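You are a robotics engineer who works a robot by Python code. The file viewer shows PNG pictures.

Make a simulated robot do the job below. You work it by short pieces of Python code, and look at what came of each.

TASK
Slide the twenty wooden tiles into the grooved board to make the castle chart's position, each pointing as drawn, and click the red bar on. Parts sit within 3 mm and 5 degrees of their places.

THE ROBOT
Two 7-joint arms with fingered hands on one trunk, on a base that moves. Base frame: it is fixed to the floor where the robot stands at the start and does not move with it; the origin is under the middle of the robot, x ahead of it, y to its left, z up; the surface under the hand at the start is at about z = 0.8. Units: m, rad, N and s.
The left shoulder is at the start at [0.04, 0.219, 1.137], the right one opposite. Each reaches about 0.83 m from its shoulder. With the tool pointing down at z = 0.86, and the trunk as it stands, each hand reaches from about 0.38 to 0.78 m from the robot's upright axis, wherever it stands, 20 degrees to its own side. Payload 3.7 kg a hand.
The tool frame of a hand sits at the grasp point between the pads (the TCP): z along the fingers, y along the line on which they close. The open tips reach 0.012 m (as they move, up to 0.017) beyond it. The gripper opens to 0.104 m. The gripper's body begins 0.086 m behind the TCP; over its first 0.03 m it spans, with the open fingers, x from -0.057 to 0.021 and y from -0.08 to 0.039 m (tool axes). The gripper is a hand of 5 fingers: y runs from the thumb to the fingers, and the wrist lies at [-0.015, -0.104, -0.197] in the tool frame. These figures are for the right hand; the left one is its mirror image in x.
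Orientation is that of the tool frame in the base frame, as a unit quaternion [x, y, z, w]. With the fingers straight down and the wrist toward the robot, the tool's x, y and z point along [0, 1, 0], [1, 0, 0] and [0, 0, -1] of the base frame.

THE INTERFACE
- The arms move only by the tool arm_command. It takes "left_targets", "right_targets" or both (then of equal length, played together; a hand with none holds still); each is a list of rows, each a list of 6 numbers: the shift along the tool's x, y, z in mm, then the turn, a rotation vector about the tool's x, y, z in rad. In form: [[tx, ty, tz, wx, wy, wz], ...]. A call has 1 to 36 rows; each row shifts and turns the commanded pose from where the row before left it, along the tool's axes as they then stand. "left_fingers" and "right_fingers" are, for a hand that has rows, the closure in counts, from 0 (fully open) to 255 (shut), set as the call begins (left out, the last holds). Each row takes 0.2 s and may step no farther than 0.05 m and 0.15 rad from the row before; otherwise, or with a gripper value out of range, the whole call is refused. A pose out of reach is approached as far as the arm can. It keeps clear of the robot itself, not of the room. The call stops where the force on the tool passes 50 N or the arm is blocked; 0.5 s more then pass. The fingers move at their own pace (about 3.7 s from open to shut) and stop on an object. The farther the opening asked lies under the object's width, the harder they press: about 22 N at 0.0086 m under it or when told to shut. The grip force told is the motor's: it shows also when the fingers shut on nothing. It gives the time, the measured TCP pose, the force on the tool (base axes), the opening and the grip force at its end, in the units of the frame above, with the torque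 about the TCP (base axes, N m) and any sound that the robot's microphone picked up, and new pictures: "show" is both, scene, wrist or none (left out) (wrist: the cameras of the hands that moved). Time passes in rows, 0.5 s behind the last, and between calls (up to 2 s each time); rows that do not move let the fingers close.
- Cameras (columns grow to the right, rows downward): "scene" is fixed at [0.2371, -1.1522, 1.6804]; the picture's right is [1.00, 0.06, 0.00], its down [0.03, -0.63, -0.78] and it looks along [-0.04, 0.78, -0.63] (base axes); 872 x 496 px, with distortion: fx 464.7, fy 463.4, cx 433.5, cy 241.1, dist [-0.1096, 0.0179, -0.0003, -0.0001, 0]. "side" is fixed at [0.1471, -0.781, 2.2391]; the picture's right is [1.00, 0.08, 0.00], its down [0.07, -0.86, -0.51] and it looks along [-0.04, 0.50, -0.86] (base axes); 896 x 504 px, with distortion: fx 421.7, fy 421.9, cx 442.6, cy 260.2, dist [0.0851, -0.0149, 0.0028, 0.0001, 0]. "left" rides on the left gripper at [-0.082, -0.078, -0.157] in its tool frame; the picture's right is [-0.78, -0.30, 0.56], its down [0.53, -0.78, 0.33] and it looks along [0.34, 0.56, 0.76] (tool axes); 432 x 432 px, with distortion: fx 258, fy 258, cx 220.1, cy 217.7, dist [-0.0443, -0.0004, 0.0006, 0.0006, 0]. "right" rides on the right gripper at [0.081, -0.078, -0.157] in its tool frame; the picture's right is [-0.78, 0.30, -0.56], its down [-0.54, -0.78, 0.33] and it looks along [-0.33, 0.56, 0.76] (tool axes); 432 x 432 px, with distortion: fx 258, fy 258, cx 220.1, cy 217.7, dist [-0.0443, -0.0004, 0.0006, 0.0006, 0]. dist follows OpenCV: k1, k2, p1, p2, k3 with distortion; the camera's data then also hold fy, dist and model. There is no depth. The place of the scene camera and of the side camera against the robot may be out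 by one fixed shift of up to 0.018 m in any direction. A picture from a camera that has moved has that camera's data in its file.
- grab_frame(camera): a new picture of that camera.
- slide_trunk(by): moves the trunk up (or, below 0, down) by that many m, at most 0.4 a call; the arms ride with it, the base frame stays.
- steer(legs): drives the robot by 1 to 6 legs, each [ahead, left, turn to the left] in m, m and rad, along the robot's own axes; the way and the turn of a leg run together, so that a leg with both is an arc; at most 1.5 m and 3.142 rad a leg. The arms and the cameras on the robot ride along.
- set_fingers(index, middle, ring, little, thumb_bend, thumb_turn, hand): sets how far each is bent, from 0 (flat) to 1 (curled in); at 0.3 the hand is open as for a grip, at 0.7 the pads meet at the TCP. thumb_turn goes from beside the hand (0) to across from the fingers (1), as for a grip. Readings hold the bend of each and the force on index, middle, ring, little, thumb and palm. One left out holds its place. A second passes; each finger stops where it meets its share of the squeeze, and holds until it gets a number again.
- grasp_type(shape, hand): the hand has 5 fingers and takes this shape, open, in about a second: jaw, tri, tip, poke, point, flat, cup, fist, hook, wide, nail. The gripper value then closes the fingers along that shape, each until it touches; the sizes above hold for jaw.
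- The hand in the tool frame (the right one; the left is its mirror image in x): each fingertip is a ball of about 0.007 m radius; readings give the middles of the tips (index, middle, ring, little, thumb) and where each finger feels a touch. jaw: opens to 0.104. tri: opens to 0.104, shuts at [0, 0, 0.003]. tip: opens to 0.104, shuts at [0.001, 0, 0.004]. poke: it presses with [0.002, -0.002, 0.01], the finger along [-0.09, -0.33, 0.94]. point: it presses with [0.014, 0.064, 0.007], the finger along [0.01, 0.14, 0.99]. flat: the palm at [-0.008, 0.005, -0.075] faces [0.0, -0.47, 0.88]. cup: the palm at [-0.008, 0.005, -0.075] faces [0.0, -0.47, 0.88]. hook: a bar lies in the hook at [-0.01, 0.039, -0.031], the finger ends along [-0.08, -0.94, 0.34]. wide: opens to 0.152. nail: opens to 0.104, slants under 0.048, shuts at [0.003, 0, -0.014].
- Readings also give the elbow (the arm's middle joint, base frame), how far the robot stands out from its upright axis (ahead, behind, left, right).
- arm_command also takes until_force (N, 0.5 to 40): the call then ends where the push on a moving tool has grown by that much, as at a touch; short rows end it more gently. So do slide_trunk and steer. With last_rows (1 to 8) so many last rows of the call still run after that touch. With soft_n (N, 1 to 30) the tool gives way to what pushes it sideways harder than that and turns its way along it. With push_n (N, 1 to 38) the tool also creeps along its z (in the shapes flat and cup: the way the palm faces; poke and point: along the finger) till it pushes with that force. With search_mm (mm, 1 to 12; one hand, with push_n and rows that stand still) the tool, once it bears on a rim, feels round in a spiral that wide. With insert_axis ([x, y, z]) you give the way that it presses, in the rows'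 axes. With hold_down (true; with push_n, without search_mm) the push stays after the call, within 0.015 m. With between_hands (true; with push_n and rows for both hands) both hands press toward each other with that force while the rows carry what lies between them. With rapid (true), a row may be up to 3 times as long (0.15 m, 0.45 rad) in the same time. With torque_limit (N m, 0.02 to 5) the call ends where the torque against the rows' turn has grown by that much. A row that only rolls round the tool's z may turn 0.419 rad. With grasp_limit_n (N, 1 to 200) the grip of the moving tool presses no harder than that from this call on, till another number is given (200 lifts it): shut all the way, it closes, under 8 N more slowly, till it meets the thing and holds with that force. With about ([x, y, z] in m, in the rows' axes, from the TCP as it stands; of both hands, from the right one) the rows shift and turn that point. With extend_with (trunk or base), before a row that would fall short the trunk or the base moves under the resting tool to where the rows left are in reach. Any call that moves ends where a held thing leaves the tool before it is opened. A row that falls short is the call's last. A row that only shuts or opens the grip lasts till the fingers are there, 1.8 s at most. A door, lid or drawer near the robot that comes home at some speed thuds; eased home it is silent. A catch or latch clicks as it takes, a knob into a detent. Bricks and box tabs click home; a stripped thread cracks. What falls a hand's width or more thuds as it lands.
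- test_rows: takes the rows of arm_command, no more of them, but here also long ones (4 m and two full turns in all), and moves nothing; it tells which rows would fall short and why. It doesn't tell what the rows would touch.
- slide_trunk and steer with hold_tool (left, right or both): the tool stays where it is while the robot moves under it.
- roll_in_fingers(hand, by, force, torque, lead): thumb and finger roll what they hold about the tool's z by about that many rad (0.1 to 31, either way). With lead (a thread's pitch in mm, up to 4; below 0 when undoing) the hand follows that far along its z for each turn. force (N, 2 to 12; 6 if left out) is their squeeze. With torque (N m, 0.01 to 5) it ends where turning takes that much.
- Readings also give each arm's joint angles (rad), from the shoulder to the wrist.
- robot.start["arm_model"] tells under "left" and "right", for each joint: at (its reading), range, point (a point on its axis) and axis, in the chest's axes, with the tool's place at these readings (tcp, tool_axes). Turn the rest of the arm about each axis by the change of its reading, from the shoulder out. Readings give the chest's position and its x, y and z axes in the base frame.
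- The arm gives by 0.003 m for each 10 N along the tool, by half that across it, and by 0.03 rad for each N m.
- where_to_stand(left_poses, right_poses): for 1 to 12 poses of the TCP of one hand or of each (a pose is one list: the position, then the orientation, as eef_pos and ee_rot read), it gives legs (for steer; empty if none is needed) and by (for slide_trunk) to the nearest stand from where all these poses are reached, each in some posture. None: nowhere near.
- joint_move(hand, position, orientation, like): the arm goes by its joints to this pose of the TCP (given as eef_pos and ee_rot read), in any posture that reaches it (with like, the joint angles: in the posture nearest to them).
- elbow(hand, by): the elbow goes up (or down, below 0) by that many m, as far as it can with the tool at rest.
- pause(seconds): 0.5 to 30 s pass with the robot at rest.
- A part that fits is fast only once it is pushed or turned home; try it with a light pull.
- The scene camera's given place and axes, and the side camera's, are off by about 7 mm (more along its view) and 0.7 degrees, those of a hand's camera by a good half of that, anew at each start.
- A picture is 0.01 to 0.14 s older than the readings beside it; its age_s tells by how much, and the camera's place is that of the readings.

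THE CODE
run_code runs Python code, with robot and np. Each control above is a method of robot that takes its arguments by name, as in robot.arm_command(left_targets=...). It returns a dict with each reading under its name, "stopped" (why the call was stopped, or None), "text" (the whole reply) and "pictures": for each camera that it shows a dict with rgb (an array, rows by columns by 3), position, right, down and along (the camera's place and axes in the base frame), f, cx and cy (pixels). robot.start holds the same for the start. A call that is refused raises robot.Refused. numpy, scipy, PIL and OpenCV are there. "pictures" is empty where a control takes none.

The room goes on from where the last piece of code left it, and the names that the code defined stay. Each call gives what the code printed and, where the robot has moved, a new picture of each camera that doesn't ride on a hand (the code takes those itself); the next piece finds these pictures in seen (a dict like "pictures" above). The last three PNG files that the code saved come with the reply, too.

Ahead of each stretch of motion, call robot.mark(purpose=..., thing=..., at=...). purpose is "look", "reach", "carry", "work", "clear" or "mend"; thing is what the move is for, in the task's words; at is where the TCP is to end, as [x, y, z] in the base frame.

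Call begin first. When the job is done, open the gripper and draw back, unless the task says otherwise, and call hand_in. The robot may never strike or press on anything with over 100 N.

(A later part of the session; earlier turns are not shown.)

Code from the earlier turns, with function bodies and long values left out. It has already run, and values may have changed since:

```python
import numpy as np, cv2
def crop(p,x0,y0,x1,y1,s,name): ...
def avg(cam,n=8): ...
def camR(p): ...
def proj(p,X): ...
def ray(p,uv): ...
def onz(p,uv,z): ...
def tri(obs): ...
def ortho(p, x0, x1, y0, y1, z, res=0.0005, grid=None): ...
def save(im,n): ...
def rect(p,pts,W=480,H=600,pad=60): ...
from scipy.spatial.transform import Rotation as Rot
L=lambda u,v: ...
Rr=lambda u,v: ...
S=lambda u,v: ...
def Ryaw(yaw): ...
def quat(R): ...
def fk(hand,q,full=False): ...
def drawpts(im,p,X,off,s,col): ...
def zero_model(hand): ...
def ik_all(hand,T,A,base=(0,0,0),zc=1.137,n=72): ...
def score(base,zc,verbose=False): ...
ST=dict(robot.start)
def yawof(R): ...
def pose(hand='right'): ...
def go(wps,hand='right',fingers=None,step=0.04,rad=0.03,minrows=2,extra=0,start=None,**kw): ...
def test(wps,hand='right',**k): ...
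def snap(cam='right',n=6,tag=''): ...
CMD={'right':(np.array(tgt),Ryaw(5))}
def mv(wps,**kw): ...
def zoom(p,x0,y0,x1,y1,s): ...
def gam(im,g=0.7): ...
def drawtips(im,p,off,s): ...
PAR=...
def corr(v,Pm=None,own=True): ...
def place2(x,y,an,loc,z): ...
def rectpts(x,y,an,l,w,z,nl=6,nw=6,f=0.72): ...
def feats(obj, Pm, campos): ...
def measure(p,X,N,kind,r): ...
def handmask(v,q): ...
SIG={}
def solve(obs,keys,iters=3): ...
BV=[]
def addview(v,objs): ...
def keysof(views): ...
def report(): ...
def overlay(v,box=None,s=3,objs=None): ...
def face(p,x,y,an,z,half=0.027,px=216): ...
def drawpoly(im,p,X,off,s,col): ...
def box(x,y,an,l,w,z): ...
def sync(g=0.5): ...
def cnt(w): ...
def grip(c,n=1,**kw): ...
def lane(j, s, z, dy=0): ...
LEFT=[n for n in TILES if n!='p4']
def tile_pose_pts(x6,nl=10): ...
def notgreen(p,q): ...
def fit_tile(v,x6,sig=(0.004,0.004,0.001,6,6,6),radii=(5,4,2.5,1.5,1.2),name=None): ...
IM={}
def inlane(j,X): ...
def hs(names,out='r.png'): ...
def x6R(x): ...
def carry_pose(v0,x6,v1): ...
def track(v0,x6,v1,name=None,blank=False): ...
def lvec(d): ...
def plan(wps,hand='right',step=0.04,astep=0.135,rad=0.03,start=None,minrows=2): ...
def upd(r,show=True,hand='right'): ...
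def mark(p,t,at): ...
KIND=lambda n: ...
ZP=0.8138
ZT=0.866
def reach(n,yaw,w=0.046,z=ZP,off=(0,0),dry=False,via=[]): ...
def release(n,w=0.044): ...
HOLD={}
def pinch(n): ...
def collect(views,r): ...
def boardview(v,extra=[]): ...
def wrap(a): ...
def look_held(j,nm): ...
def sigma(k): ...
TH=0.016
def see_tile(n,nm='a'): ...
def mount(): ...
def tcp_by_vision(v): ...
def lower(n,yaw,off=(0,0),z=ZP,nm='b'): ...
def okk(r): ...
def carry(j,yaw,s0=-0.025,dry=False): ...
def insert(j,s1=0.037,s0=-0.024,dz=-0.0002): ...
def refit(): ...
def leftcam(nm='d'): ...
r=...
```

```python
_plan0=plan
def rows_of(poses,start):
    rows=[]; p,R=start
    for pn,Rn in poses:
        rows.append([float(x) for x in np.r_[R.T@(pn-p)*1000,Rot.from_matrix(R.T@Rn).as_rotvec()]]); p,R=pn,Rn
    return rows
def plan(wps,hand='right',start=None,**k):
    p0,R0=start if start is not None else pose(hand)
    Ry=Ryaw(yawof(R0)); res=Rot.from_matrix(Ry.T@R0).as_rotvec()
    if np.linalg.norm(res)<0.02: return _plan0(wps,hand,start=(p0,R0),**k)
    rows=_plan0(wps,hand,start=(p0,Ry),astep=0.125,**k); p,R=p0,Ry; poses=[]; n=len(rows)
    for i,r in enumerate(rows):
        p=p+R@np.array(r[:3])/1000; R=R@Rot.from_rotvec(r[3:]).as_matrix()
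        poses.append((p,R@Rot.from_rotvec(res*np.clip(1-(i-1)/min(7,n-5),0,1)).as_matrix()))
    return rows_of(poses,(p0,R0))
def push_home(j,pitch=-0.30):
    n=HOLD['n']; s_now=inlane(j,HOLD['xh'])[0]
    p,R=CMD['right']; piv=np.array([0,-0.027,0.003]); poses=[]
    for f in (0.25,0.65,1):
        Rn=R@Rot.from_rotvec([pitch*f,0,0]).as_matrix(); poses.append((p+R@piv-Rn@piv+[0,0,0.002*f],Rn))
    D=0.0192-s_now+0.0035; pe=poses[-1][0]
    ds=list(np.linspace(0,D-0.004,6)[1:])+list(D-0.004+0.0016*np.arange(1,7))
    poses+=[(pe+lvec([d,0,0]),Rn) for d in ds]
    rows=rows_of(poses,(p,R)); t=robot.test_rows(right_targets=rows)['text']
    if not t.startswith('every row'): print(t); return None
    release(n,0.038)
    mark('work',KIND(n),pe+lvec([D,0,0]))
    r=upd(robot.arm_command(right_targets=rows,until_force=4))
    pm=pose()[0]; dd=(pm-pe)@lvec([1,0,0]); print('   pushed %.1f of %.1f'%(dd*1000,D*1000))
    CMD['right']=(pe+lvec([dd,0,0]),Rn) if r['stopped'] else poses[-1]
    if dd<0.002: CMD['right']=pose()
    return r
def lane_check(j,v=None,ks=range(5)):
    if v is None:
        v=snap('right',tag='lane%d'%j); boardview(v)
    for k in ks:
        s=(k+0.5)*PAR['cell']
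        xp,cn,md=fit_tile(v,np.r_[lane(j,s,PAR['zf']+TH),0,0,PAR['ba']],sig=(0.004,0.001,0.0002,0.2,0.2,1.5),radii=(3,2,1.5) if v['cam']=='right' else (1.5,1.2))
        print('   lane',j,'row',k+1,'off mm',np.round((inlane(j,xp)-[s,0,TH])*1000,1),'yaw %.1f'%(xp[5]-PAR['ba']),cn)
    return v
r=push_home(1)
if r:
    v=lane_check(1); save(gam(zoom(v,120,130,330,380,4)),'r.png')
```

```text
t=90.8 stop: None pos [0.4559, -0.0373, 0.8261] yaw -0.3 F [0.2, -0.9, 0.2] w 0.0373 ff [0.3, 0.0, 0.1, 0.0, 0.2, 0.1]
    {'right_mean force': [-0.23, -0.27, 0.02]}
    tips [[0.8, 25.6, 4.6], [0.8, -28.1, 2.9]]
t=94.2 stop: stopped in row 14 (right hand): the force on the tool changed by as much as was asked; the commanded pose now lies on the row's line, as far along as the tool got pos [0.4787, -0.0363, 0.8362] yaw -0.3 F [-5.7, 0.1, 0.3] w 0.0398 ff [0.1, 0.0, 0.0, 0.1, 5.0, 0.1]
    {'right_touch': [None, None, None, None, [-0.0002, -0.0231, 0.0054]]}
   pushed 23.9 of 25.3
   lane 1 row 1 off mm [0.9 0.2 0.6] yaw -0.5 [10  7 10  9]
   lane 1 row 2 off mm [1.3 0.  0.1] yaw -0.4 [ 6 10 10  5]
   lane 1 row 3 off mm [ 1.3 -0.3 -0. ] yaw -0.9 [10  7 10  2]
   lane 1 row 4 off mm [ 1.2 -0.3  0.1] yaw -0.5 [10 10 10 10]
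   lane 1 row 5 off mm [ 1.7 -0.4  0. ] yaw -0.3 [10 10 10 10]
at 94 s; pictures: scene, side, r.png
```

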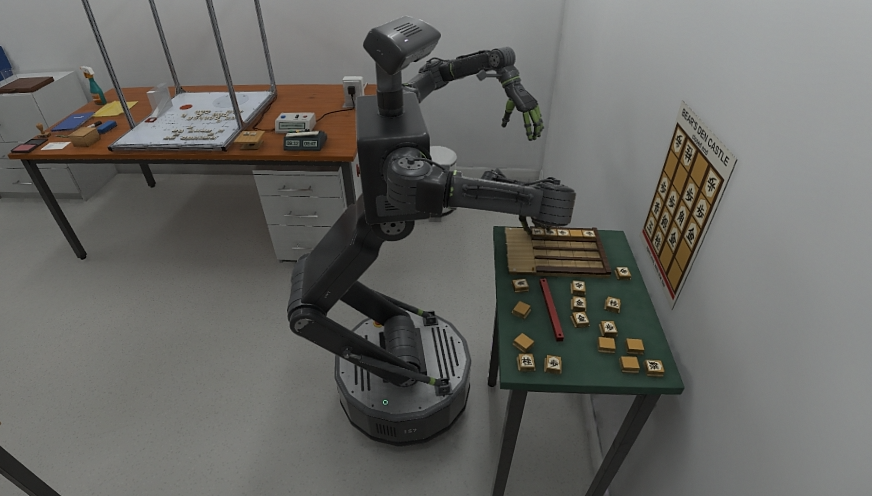

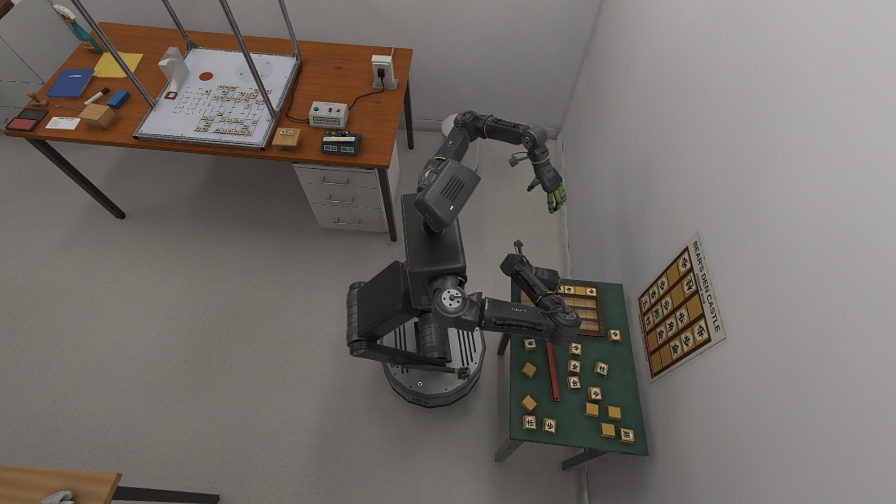

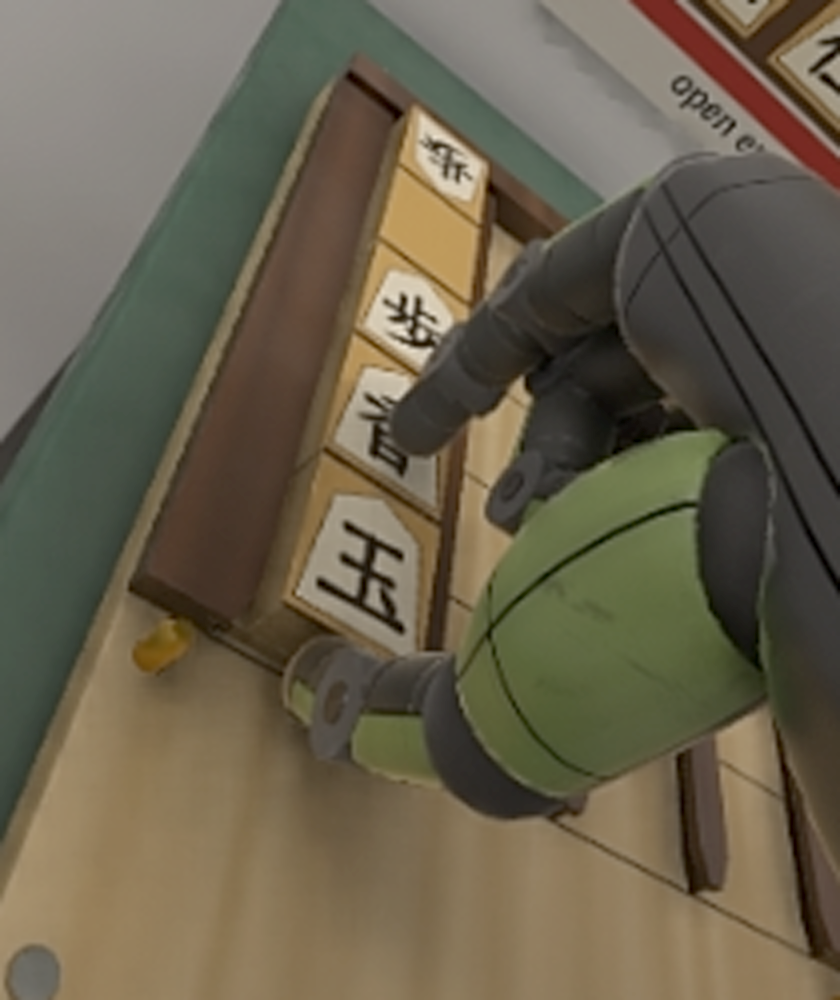

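```python
def reach(n,yaw,w=0.046,z=ZP,off=(0,0),dry=False,back=False):
    e=place2(PAR[n+'.x'],PAR[n+'.y'],PAR[n+'.a'],[off],z)[0]; p,R=CMD['right']; y0=yawof(R); y0+=360*(y0<-125)
    wps=[([p[0],p[1],ZT],y0)]
    if back: wps=[(p+[-0.01,0,0.003],y0),([p[0]-0.012,p[1],ZT+0.006],y0)]
    wps+=[([e[0],e[1],ZT],yaw),(e,yaw)]
    t=robot.test_rows(right_targets=plan(wps,start=CMD['right'],rad=0.05))['text']
    if dry or not t.startswith('every row'): print(t); return None
    mark('reach',KIND(n),[e[0],e[1],ZP]); r=mv(wps,fingers=cnt(w),rad=0.05)
    if r['stopped'] is None and np.linalg.norm(ST['right_contact_force'])<1.5: sync(0.6 if back else 0.25)
    return r
yw=PAR['n13.a']-90
r=reach('n13',yw,0.038,z=0.842,off=(0.004,0),back=True)
if okk(r): r=lower('n13',yw,off=(0.004,0),z=0.815)
if okk(r): pinch('n13'); leftcam(); hs('bad'); carry(2,90,dry=True)
```

```text
right hand would fall short: row 7, 8, 9, 10, 11, 12, 13, 14, 15 (row 7: joint 4 at its end (1 is at the shoulder); short by 0.029 m and 0.035 rad; another posture of the arm reaches the last pose; with extend_with the robot looks for a place from which the rows are in reach)
right fingertips at the last pose, as now bent (base frame): [[0.428, -0.499, 0.838], [0.398, -0.509, 0.889], [0.395, -0.525, 0.897], [0.395, -0.537, 0.904], [0.373, -0.5, 0.839]]
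at 94 s; pictures: scene, side
```

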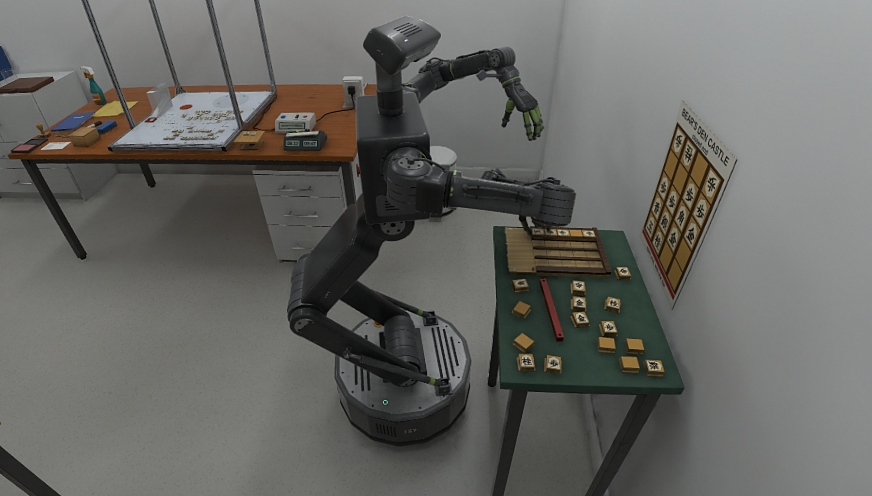

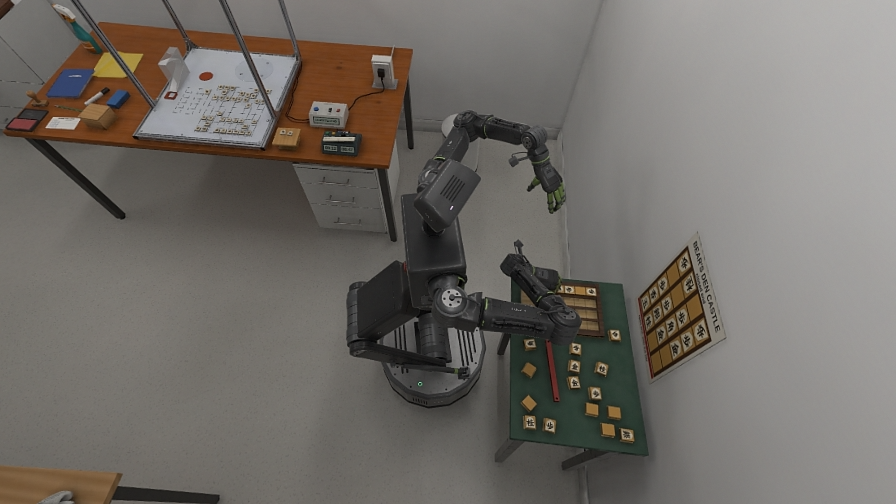

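```python
def route(head,tail):
    a,ya=head[-1]; b,yb=tail[0]; t=''
    for bow in (None,0.475,0.495,0.52,0.55):
        via=[]
        if bow:
            f=np.clip((-0.27-a[1])/(b[1]-a[1]+1e-9),0.3,0.7); m=np.array(a)+(np.array(b)-a)*f
            if m[0]>bow: continue
            m[0]=bow; via=[(m,ya+(yb-ya)*f)]
        wps=head+via+tail; rows=plan(wps,start=CMD['right'],rad=0.07)
        t=robot.test_rows(right_targets=rows)['text']
        if t.startswith('every row'): print('   route ok, bow',bow,len(rows),'rows'); return wps
    print(t); return None
def reach(n,yaw,w=0.046,z=ZP,off=(0,0),dry=False,back=False):
    e=place2(PAR[n+'.x'],PAR[n+'.y'],PAR[n+'.a'],[off],z)[0]; p,R=CMD['right']; y0=yawof(R); y0+=360*(y0<-125)
    head=[([p[0],p[1],ZT],y0)]
    if back: head=[(p+[-0.008,0,0.003],y0),([p[0]-0.009,p[1],ZT+0.004],y0)]
    wps=route(head,[([e[0],e[1],ZT],yaw),(e,yaw)])
    if dry or not wps: return None
    mark('reach',KIND(n),[e[0],e[1],ZP]); r=mv(wps,fingers=cnt(w),rad=0.07)
    if r['stopped'] is None and np.linalg.norm(ST['right_contact_force'])<1.5: sync(0.6 if back else 0.25)
    return r
def carry(j,yaw,s0=-0.025,dry=False):
    n,v,x=HOLD['n'],HOLD['v'],HOLD['x']; p,R=CMD['right']; y0=yawof(R); y0+=360*(y0<-125)
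    rel=x[5]-yawof(v['R']); yw=yaw+PAR['ba']-((rel+45)%90-45)
    o=Ryaw(yw)@(v['R'].T@(x[:3]-v['tcp'])); e=lane(j,s0,PAR['zf']+TH+0.005)-o
    HOLD['dir']=wrap(yw+rel-PAR['ba']); print('   tile will point',round(HOLD['dir']))
    wps=route([([p[0],p[1],ZT+0.004*(p[0]>0.66)],y0)],[([e[0],e[1],ZT],yw),(e,yw)])
    if dry or not wps: return None
    mark('carry',KIND(n),e-[0,0,0.005]); r=mv(wps,rad=0.07)
    if r['stopped']: return None
    return look_held(j,'b')
yw=PAR['n13.a']-90
r=reach('n13',yw,0.038,z=0.842,off=(0.004,0),back=True)
if okk(r): r=lower('n13',yw,off=(0.004,0),z=0.815)
if okk(r): pinch('n13'); leftcam(); hs('bad'); carry(2,90,dry=True)
```

```text
route ok, bow 0.475 18 rows
t=98.8 stop: None pos [0.4027, -0.4991, 0.8418] yaw 1.1 F [-0.6, 0.6, 0.5] w 0.0384 ff [0.0, 0.0, 0.0, 0.0, 0.1, 0.1]
    err mm [ 4.9  0.9 -0.2] deg [ 0.32  0.   -0.25] q [1.677, 2.173, -2.0, 2.231, 1.061, -0.728, 0.415] chest z 1.1362
    tips [[0.7, 26.4, 4.3], [0.0, -26.9, 3.3]]
   seen n13 [ 0.3977 -0.5042  0.8162  0.0432  0.104  91.3925] [10  7  4 10] model [ 0.3979 -0.504  91.3809]
   tcp vision-reading [-1.7  0.  -0.2]
t=100.6 stop: None pos [0.3973, -0.4999, 0.8151] yaw 1.5 F [0.5, 0.0, -0.4] w 0.0384 ff [0.0, 0.0, 0.0, 0.0, 0.1, 0.1]
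    err mm [ 0.6  0.5 -0.1] deg [-0.16 -0.    0.16] q [1.698, 2.168, -2.103, 2.204, 0.976, -0.667, 0.436] chest z 1.1344
    tips [[0.7, 26.4, 4.3], [0.0, -26.9, 3.3]]
t=101.9 stop: None pos [0.3972, -0.4997, 0.8152] yaw 1.5 F [-0.5, 0.6, 0.3] w 0.0282 ff [9.3, 0.1, 0.0, 0.0, 9.3, 0.1]
    {'right_mean force': [-0.06, 0.07, 0.07], 'right_touch': [[0.0003, 0.0161, 0.0035], None, None, None, [0.0003, -0.0153, 0.0027]]}
    tips [[-0.3, 20.1, 4.0], [-0.5, -21.9, 3.5]]
   gripped n13 [ 0.3975 -0.5047  0.816   0.7989 -0.1474 92.0093] [10  2  6  9] 0.11 in tool [-5.   0.2 -0.8] rel yaw 90.5
   tile will point -180
   route ok, bow None 18 rows
at 102 s; pictures: scene, side
```

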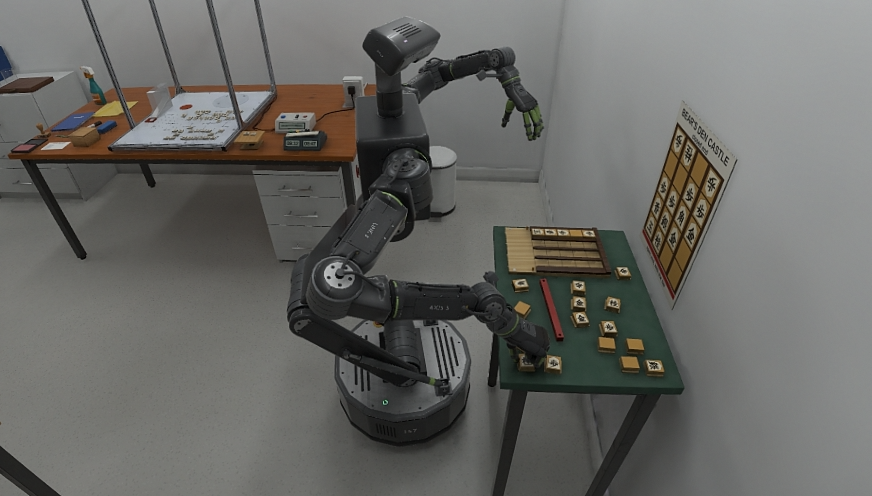

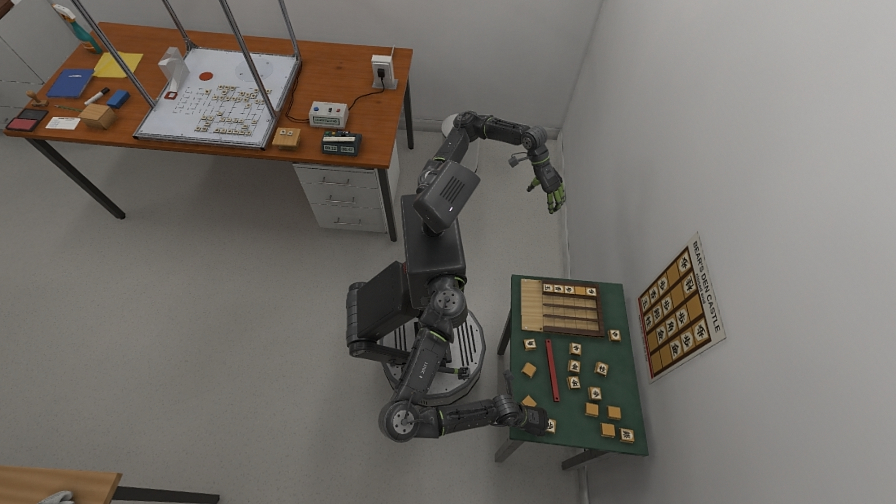

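```python
hs('ad','l.png')
if carry(2,90) is not None:
    r=insert(2,s1=-0.008,dz=0.0003); hs('bc')
```

```text
tile will point -180
   route ok, bow None 18 rows
t=106.8 stop: None pos [0.4276, -0.0777, 0.831] yaw 88.7 F [0.1, -0.1, -0.2] w 0.0282 ff [9.4, 0.1, 0.1, 0.1, 9.4, 0.1]
    {'right_touch': [[-0.0004, 0.0158, 0.0046], None, None, None, [0.0, -0.0148, 0.0031]]}
    err mm [-0.1  1.1 -0.8] deg [0.12 0.11 0.29] q [1.569, 0.833, -1.948, 2.079, 1.454, -0.599, -0.119] chest z 1.1362
    tips [[-0.3, 20.1, 4.0], [-0.5, -21.9, 3.5]]
   slip since grip mm/deg [-0.  -0.   0.1  0.8  0.7 -0.6] rms 7.3
   in lane [-26.3   1.8  20.2] tilt [1.7 0.4] yaw 179.4
t=108.6 stop: None pos [0.4464, -0.0797, 0.8273] yaw 89.4 F [-0.8, 1.2, 0.6] w 0.028 ff [9.9, 0.0, 0.1, 0.0, 8.9, 0.1]
    {'right_touch': [[0.0011, 0.0158, 0.004], None, None, None, [-0.0001, -0.0151, 0.0028]]}
    err mm [ 0.4  0.9 -0.7] deg [0.   0.11 0.42] q [1.553, 0.826, -1.932, 2.002, 1.559, -0.602, -0.253] chest z 1.1362
    tips [[-0.3, 20.1, 4.0], [-0.1, -20.7, 2.1]]
   slip since grip mm/deg [-0.1  0.1  0.2  0.7  1.7 -0.1] rms 8.7
   in lane [-8.1 -0.6 16.2] tilt [1.5 1.4] yaw -179.4
at 109 s; pictures: scene, side, l.png, r.png
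```

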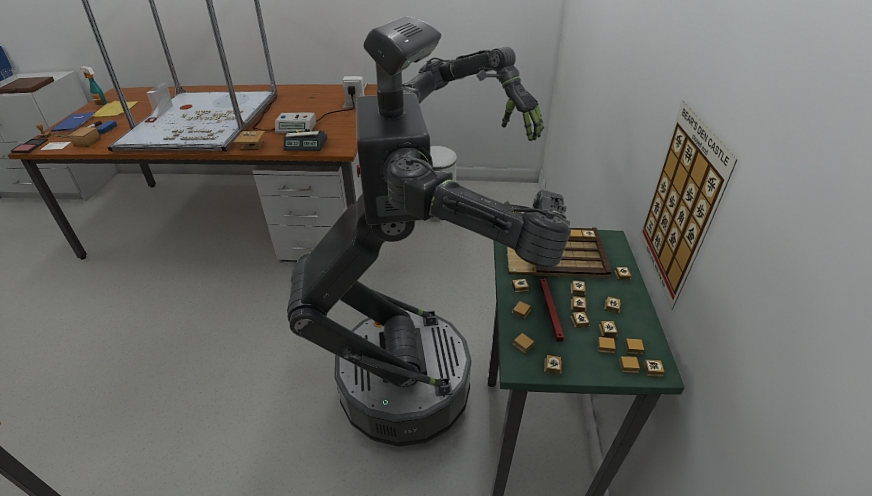

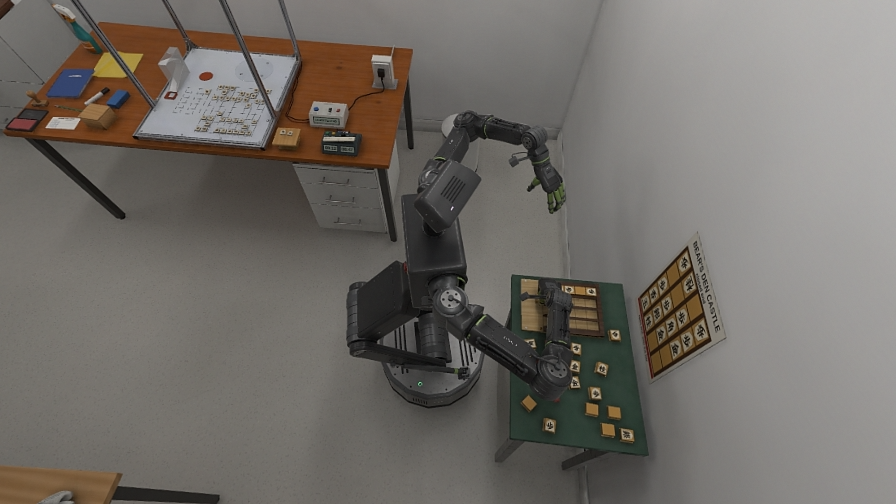

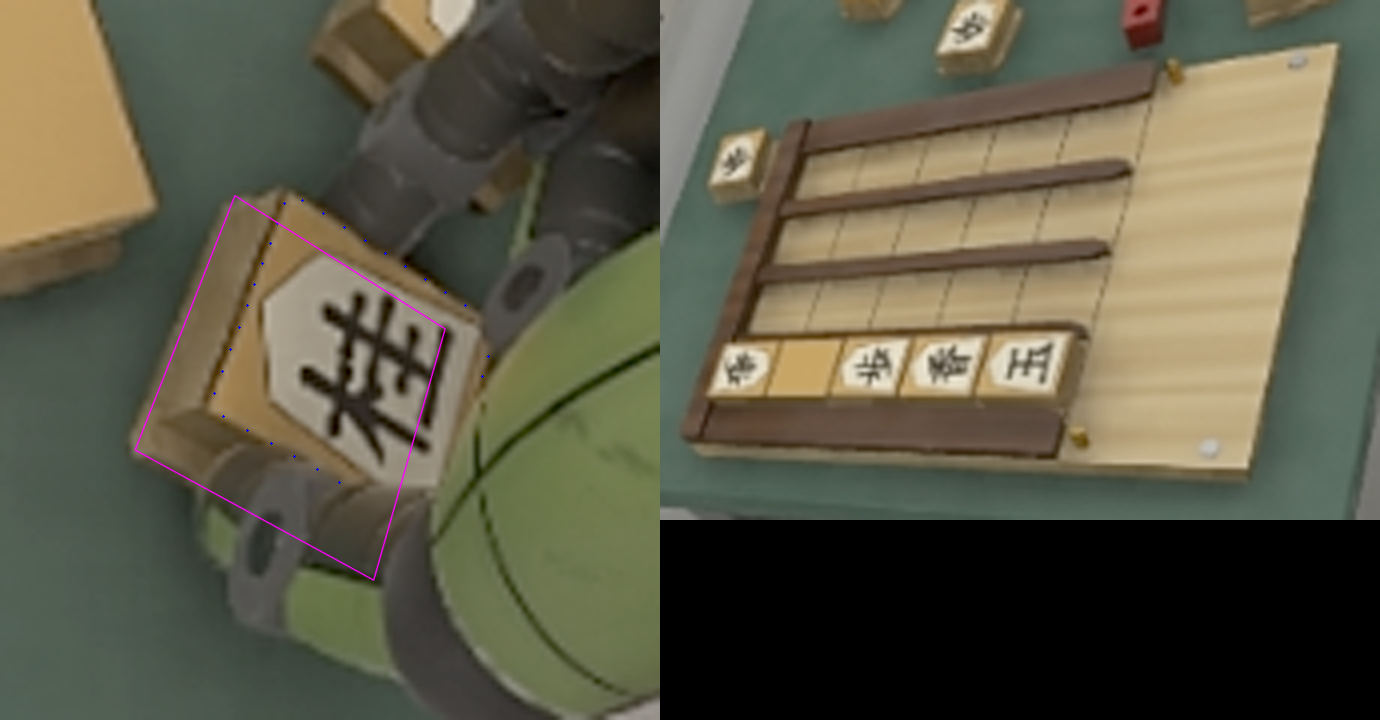

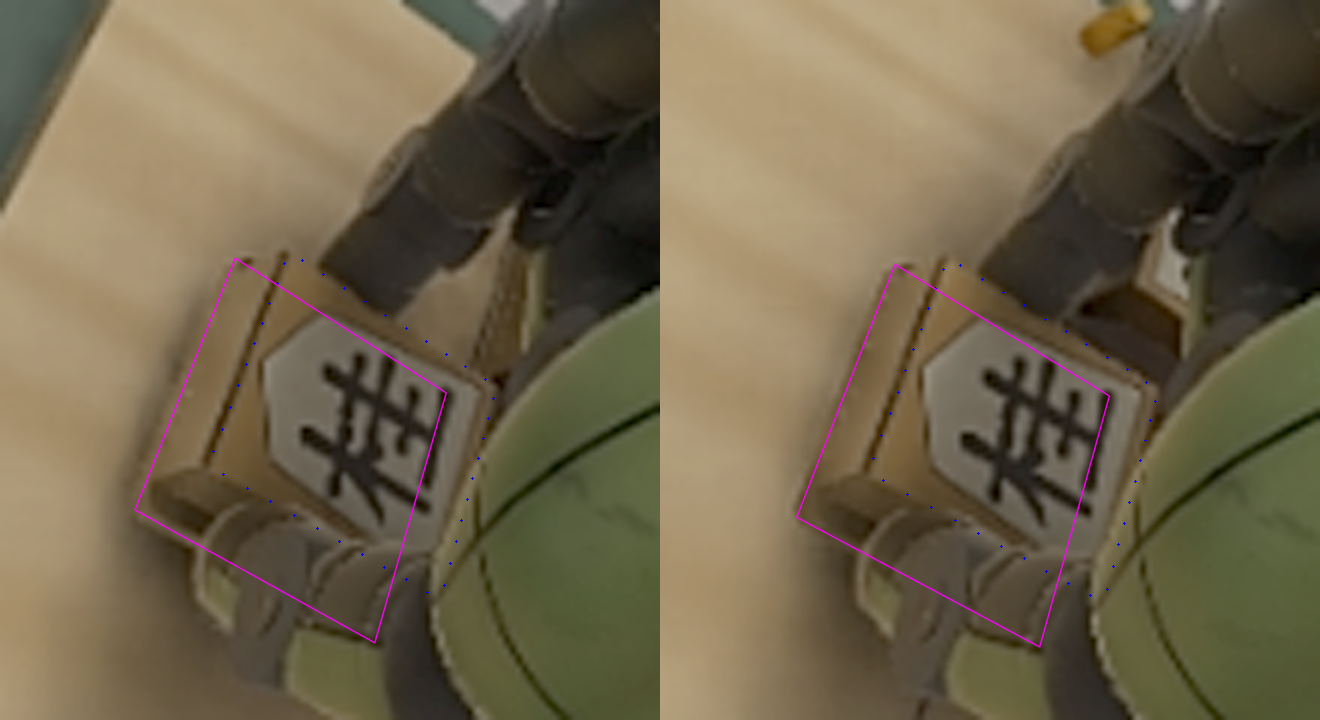

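```python
release('n13',0.037)
r=reach('b4',PAR['b4.a'],0.045)
if okk(r):
    pinch('b4'); leftcam(); hs('ad','l.png')
    if carry(2,0,s0=-0.067) is not None:
        r=insert(2,s0=-0.065,s1=0.037,dz=0.0004); hs('bc')
```

```text
t=109.9 stop: None pos [0.4466, -0.0798, 0.8272] yaw 89.3 F [0.4, -0.7, -0.4] w 0.0373 ff [0.0, 0.0, 0.0, 0.0, 0.0, 0.1]
    {'right_mean force': [0.13, 0.29, -0.05]}
    tips [[0.6, 24.4, 4.3], [0.2, -25.6, 3.0]]
   route ok, bow None 19 rows
t=114.6 stop: None pos [0.6627, -0.449, 0.8139] yaw -3.2 F [-0.7, -0.2, -0.6] w 0.0438 ff [0.1, 0.0, 0.0, 0.0, 0.0, 0.0]
    err mm [2.7 1.6 0.1] deg [-0.16  0.    0.34] q [1.525, 1.244, -1.927, 1.466, 1.115, -0.637, 0.787] chest z 1.1359
    tips [[-0.1, 29.3, 4.1], [-0.3, -30.2, 3.5]]
t=115.9 stop: None pos [0.6626, -0.4491, 0.814] yaw -3.2 F [0.3, -0.2, 0.0] w 0.0338 ff [9.5, 0.1, 0.1, 0.1, 9.5, 0.0]
    {'right_mean force': [0.01, -0.06, 0.04], 'right_touch': [[-0.0009, 0.0184, 0.0045], None, None, None, [-0.0006, -0.0208, 0.003]]}
    tips [[-0.5, 22.9, 4.0], [-0.6, -25.1, 2.5]]
   gripped b4 [ 0.6621 -0.4509  0.8164 -0.0609 -0.9606 -3.8933] [10  7  4  9] 0.09 in tool [-1.8 -0.4 -2.4] rel yaw -0.7
   tile will point 0
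   route ok, bow None 18 rows
t=120.6 stop: None pos [0.3914, -0.0752, 0.8306] yaw -0.2 F [0.2, 0.6, -0.5] w 0.0324 ff [9.4, 0.0, 0.0, 0.1, 9.4, 0.0]
    {'right_touch': [[0.0007, 0.0195, 0.0042], None, None, None, [-0.0016, -0.0189, 0.0024]]}
    err mm [0.2 1.  0.4] deg [ 0.16 -0.16  0.19] q [1.442, 0.417, -1.913, 2.354, 0.679, -1.77, 2.196] chest z 1.1353
    tips [[0.4, 23.2, 4.0], [-1.2, -24.0, 3.0]]
   in lane [-66.2   1.1  19.8] tilt [ 0.1 -1.2] yaw 0.1
t=125.5 stop: None pos [0.4944, -0.0794, 0.8268] yaw -0.3 F [0.0, -0.2, 0.3] w 0.0325 ff [9.5, 0.0, 0.1, 0.0, 9.5, 0.0]
    {'right_touch': [[-0.0008, 0.0189, 0.0032], None, None, None, [0.0004, -0.0187, 0.0032]]}
    err mm [ 0.1 -0.4 -0. ] deg [-0.08 -0.24  0.17] q [1.501, 0.536, -1.901, 2.086, 0.698, -1.478, 1.923] chest z 1.1366
    tips [[0.4, 23.2, 4.0], [0.1, -23.3, 3.4]]
   in lane [36.   0.9 18.1] tilt [ 0.  -1.2] yaw 0.0
at 125 s; pictures: scene, side, l.png, r.png
```

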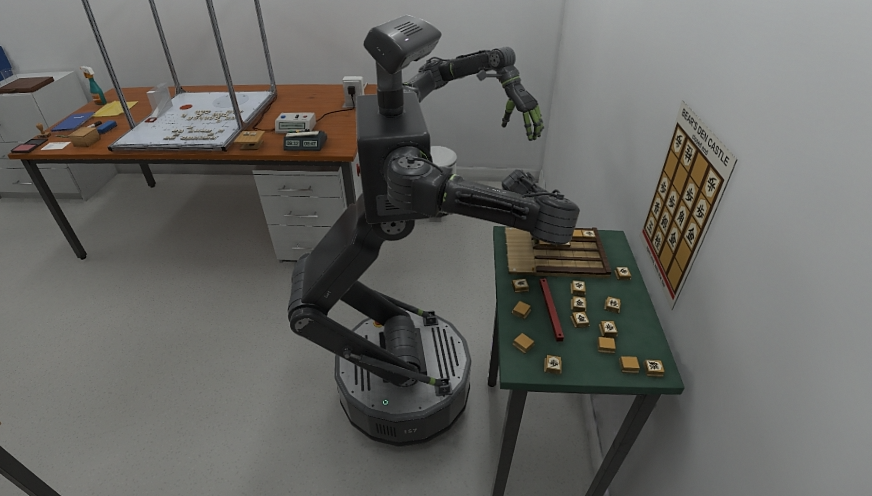

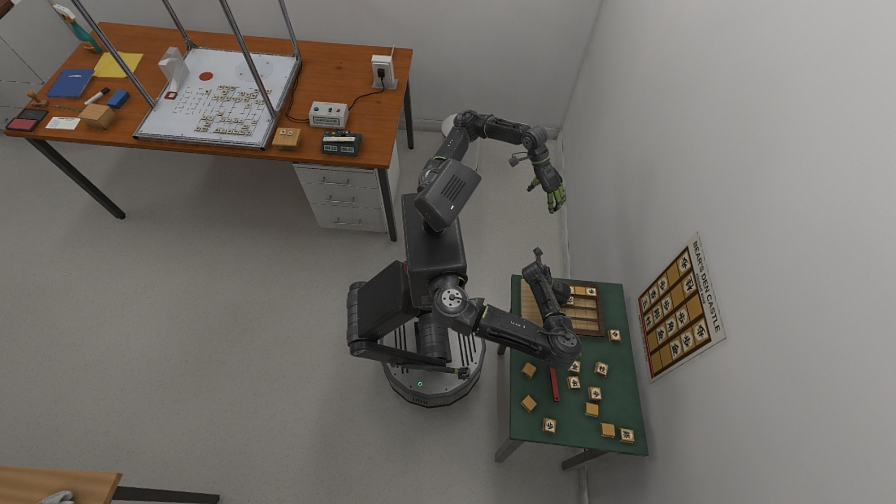

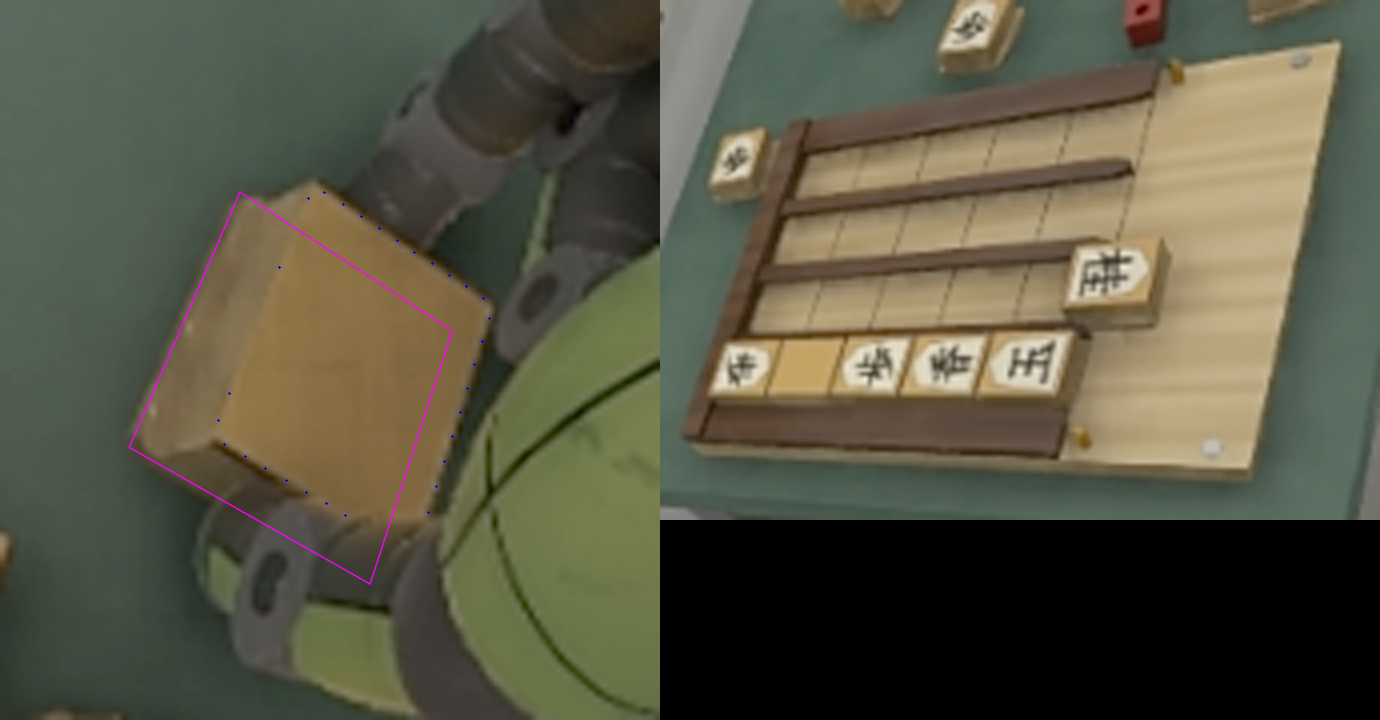

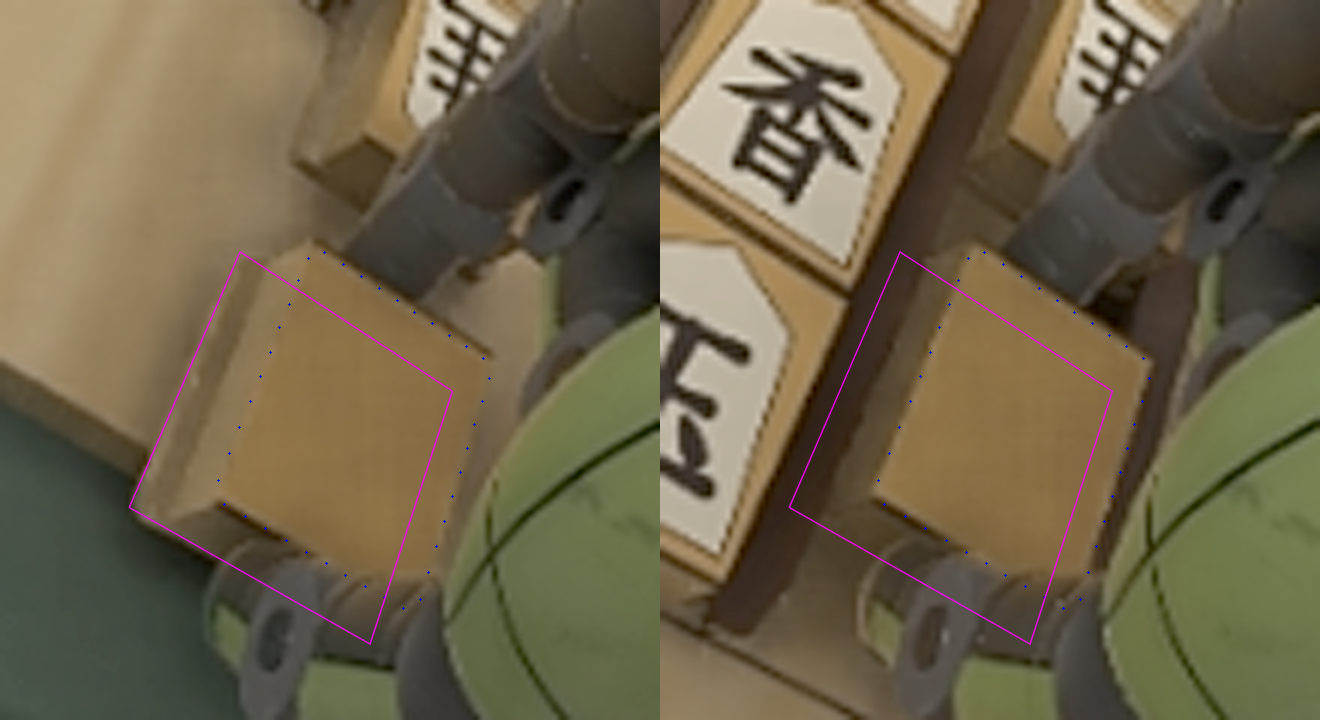

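```python
_look0=look_held
def look_held(j,nm):
    xh=_look0(j,nm); zr=PAR['zf']+TH+(ST['right_eef_pos'][2]-HOLD['v']['tcp'][2])-0.0118
    xh[2]=0.3*xh[2]+0.7*zr; HOLD['xh']=xh; print('   height by readings %.1f'%((zr-PAR['zf'])*1000)); return xh
release('b4',0.039)
yw=PAR['p3.a']+90
r=reach('p3',yw,0.039,z=0.842,off=(-0.004,0))
if okk(r): r=lower('p3',yw,off=(-0.004,0),z=0.815)
if okk(r):
    pinch('p3'); hs('ba','l.png')
    if carry(2,90) is not None and abs(HOLD['dir'])<5:
        r=insert(2,s1=-0.008,dz=0.0003); hs('bc')
```

```text
t=126.6 stop: None pos [0.494, -0.0792, 0.8268] yaw -0.3 F [1.0, 0.4, -0.2] w 0.0389 ff [0.1, 0.1, 0.0, 0.0, 0.0, 0.0]
    {'right_mean force': [-0.02, 0.25, -0.02]}
    tips [[-0.2, 26.4, 4.1], [-1.1, -28.1, 3.5]]
   route ok, bow None 12 rows
t=130.2 stop: None pos [0.6998, -0.1891, 0.8431] yaw 1.3 F [-0.5, 0.3, -0.3] w 0.0394 ff [0.0, 0.0, 0.0, 0.0, 0.0, 0.0]
    err mm [0.5 1.5 1.1] deg [-0.24  0.08  0.3 ] q [1.566, 0.705, -1.873, 1.45, 0.97, -0.946, 1.211] chest z 1.1352
    tips [[-0.2, 26.4, 4.1], [-1.1, -28.1, 3.5]]
   seen p3 [  0.6993  -0.1945   0.8162   0.025   -0.0041 -88.9858] [ 8 10 10  5] model [  0.6993  -0.1946 -89.    ]
   tcp vision-reading [ 0.2 -0.5 -0.4]
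t=132.1 stop: None pos [0.6995, -0.1913, 0.8142] yaw 1.3 F [1.9, -0.1, 0.9] w 0.0382 ff [0.0, 0.0, 0.0, 0.1, 2.6, 0.1]
    {'right_touch': [None, None, None, None, [0.0003, -0.0397, -0.0085]]}
    err mm [ 0.7  0.2 -0.2] deg [-0.16  0.16  0.3 ] q [1.506, 0.693, -1.874, 1.419, 0.922, -0.906, 1.237] chest z 1.1352
    tips [[-0.2, 26.4, 4.1], [0.0, -25.5, 3.1]]
at 132 s; pictures: scene, side
```

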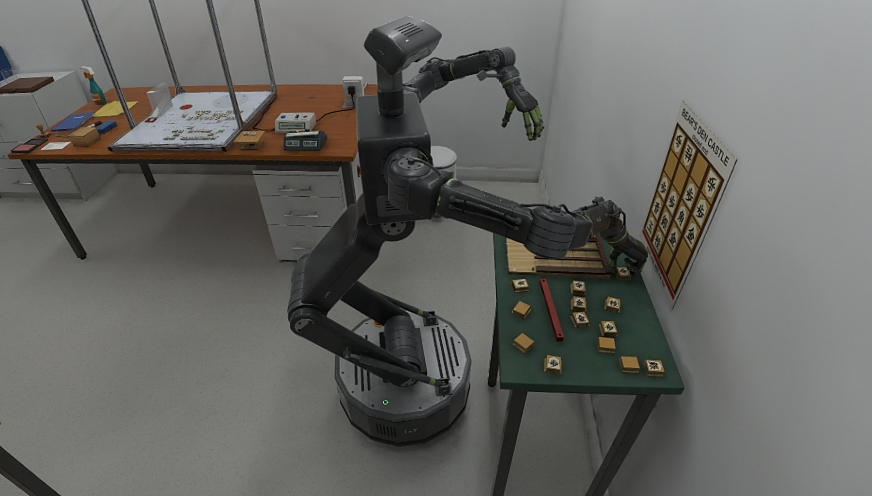

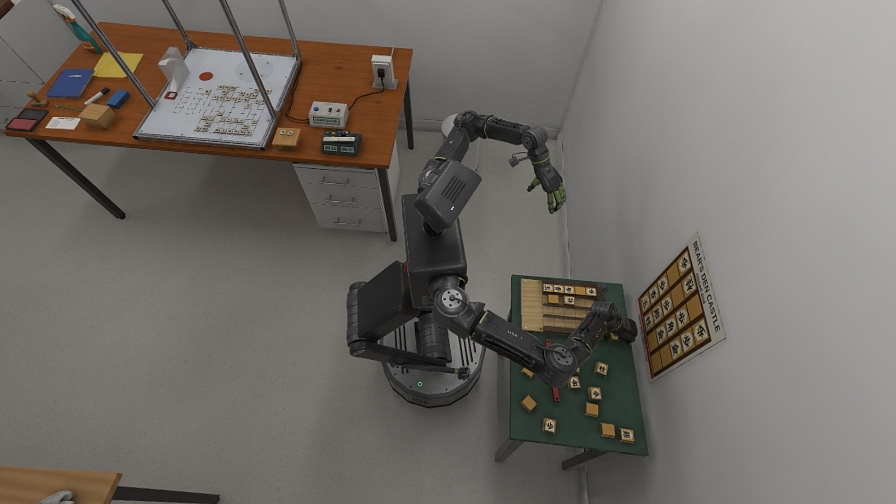

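```python
pinch('p3'); hs('ba','l.png')
if np.linalg.norm(ST['right_mean force'])<1.5 and carry(2,90) is not None and abs(HOLD['dir'])<5:
    r=insert(2,s1=-0.008,dz=0.0003); hs('bc')
refit()
for n in LEFT: print(n,np.round([PAR[n+'.x']*1000,PAR[n+'.y']*1000,PAR[n+'.a'],SIG[n+'.x']*1000,SIG[n+'.y']*1000],1))
```

```text
t=133.4 stop: None pos [0.6994, -0.191, 0.814] yaw 1.3 F [-0.6, 0.3, 0.1] w 0.0276 ff [9.9, 0.0, 0.1, 0.0, 9.6, 0.0]
    {'right_mean force': [0.46, -0.13, 0.43], 'right_touch': [[0.0002, 0.0163, 0.0038], None, None, None, [-0.0002, -0.0155, 0.0031]]}
    tips [[0.5, 19.6, 4.1], [0.2, -20.7, 2.8]]
   gripped p3 [  0.6996  -0.1948   0.8161  -0.386   -0.0008 -88.5117] [ 0 10 10  6] 0.05 in tool [-3.8  0.1 -2.1] rel yaw -89.8
   tile will point 0
   route ok, bow None 18 rows
t=137.3 stop: None pos [0.4317, -0.0784, 0.8293] yaw 88.7 F [-0.1, 0.0, -0.7] w 0.0277 ff [9.9, 0.1, 0.0, 0.0, 9.6, 0.0]
    {'right_touch': [[-0.0002, 0.0159, 0.0035], None, None, None, [-0.0005, -0.0158, 0.0023]]}
    err mm [ 2.8  0.4 -1.3] deg [0.   0.11 0.01] q [1.599, 0.82, -1.988, 2.065, 1.478, -0.569, -0.133] chest z 1.136
    tips [[0.5, 19.6, 4.1], [0.2, -20.7, 2.8]]
   slip since grip mm/deg [-0.1  0.1  0.1 -0.5 -0.7 -0.5] rms 8.7
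   in lane [-24.    1.   20.4] tilt [-0.9 -0.3] yaw -0.6
   height by readings 19.5
t=139.0 stop: None pos [0.4449, -0.0784, 0.8276] yaw 89.2 F [0.6, 0.1, -0.2] w 0.0251 ff [8.8, 0.1, 0.0, 0.0, 8.6, 0.0]
    {'right_touch': [[0.0002, 0.0164, 0.0048], None, None, None, [0.0008, -0.0146, 0.003]]}
    err mm [-0.1  1.5  0.5] deg [ 0.    0.23 -0.14] q [1.585, 0.812, -1.972, 2.002, 1.566, -0.576, -0.243] chest z 1.136
    tips [[0.5, 19.6, 4.1], [1.1, -20.0, 2.1]]
   slip since grip mm/deg [-0.3  0.4  0.1 -1.3 -1.3 -3.1] rms 10.3
   in lane [-9.1  1.  17.3] tilt [-1.7 -0.9] yaw -2.8
   height by readings 17.8
(6470, np.float64(0.1022729962589963), np.float64(0.005409582689335394))
{'l': ((35.91), (0.04)), 'w': ((30.97), (0.04)), 'zt': ((816.08), (0.33)), 'bx': ((456.98), (0.18)), 'by': ((-100.98), (0.17)), 'ba': ((-1.08), (0.03)), 'zf': ((811.68), (0.29)), 'zr': ((819.56), (0.35)), 'tr': ((4.47), (0.27)), 'pitch': ((43.08), (0.04)), 'rw': ((4.93), (0.05)), 'cell': ((38.34), (0.04)), 'apron': ((75.06), (0.09)), 'bw': ((102.05), (0.08)), 'rx': ((476.97), (0.21)), 'ry': ((-333.04), (0.23)), 'ra': ((4.5), (0.09)), 'rl': ((204.22), (0.31)), 'rwid': ((16.03), (0.1)), 'rz': ((815.98), (0.36))}
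left [ 1.1767 -0.9492 -4.8497 -8.7413  3.798  -5.9547] [0.629  0.5676 0.5679 1.3692 1.4727 1.219 ]
right [ 0.0202  0.4064 -3.6383 -1.673   3.645  -1.4621] [0.2445 0.1977 0.2861 0.5418 0.5436 0.4941]
n5 [ 640.4 -316.1   71.6    0.2    0.2]
p6 [ 561.7 -256.3  -97.4    0.2    0.2]
g7 [ 551.8 -316.5   80.1    0.2    0.2]
g8 [ 545.2 -370.3   98.1    0.2    0.2]
p9 [ 609.7 -398.4   90.9    0.2    0.2]
silver [ 688.5 -513.1   -3.2    0.4    0.3]
p12 [ 458.2 -508.3   80.8    0.3    0.3]
bishop [ 406.4 -251.9  191.5    0.2    0.2]
b1 [ 401.3 -341.3   58.5    0.2    0.2]
b2 [ 397.1 -447.9  -44.1    0.2    0.2]
b5 [ 633.8 -503.8   -1.9    0.3    0.3]
b6 [ 592.7 -448.1   -6.7    0.2    0.2]
at 139 s; pictures: scene, side, l.png, r.png
```

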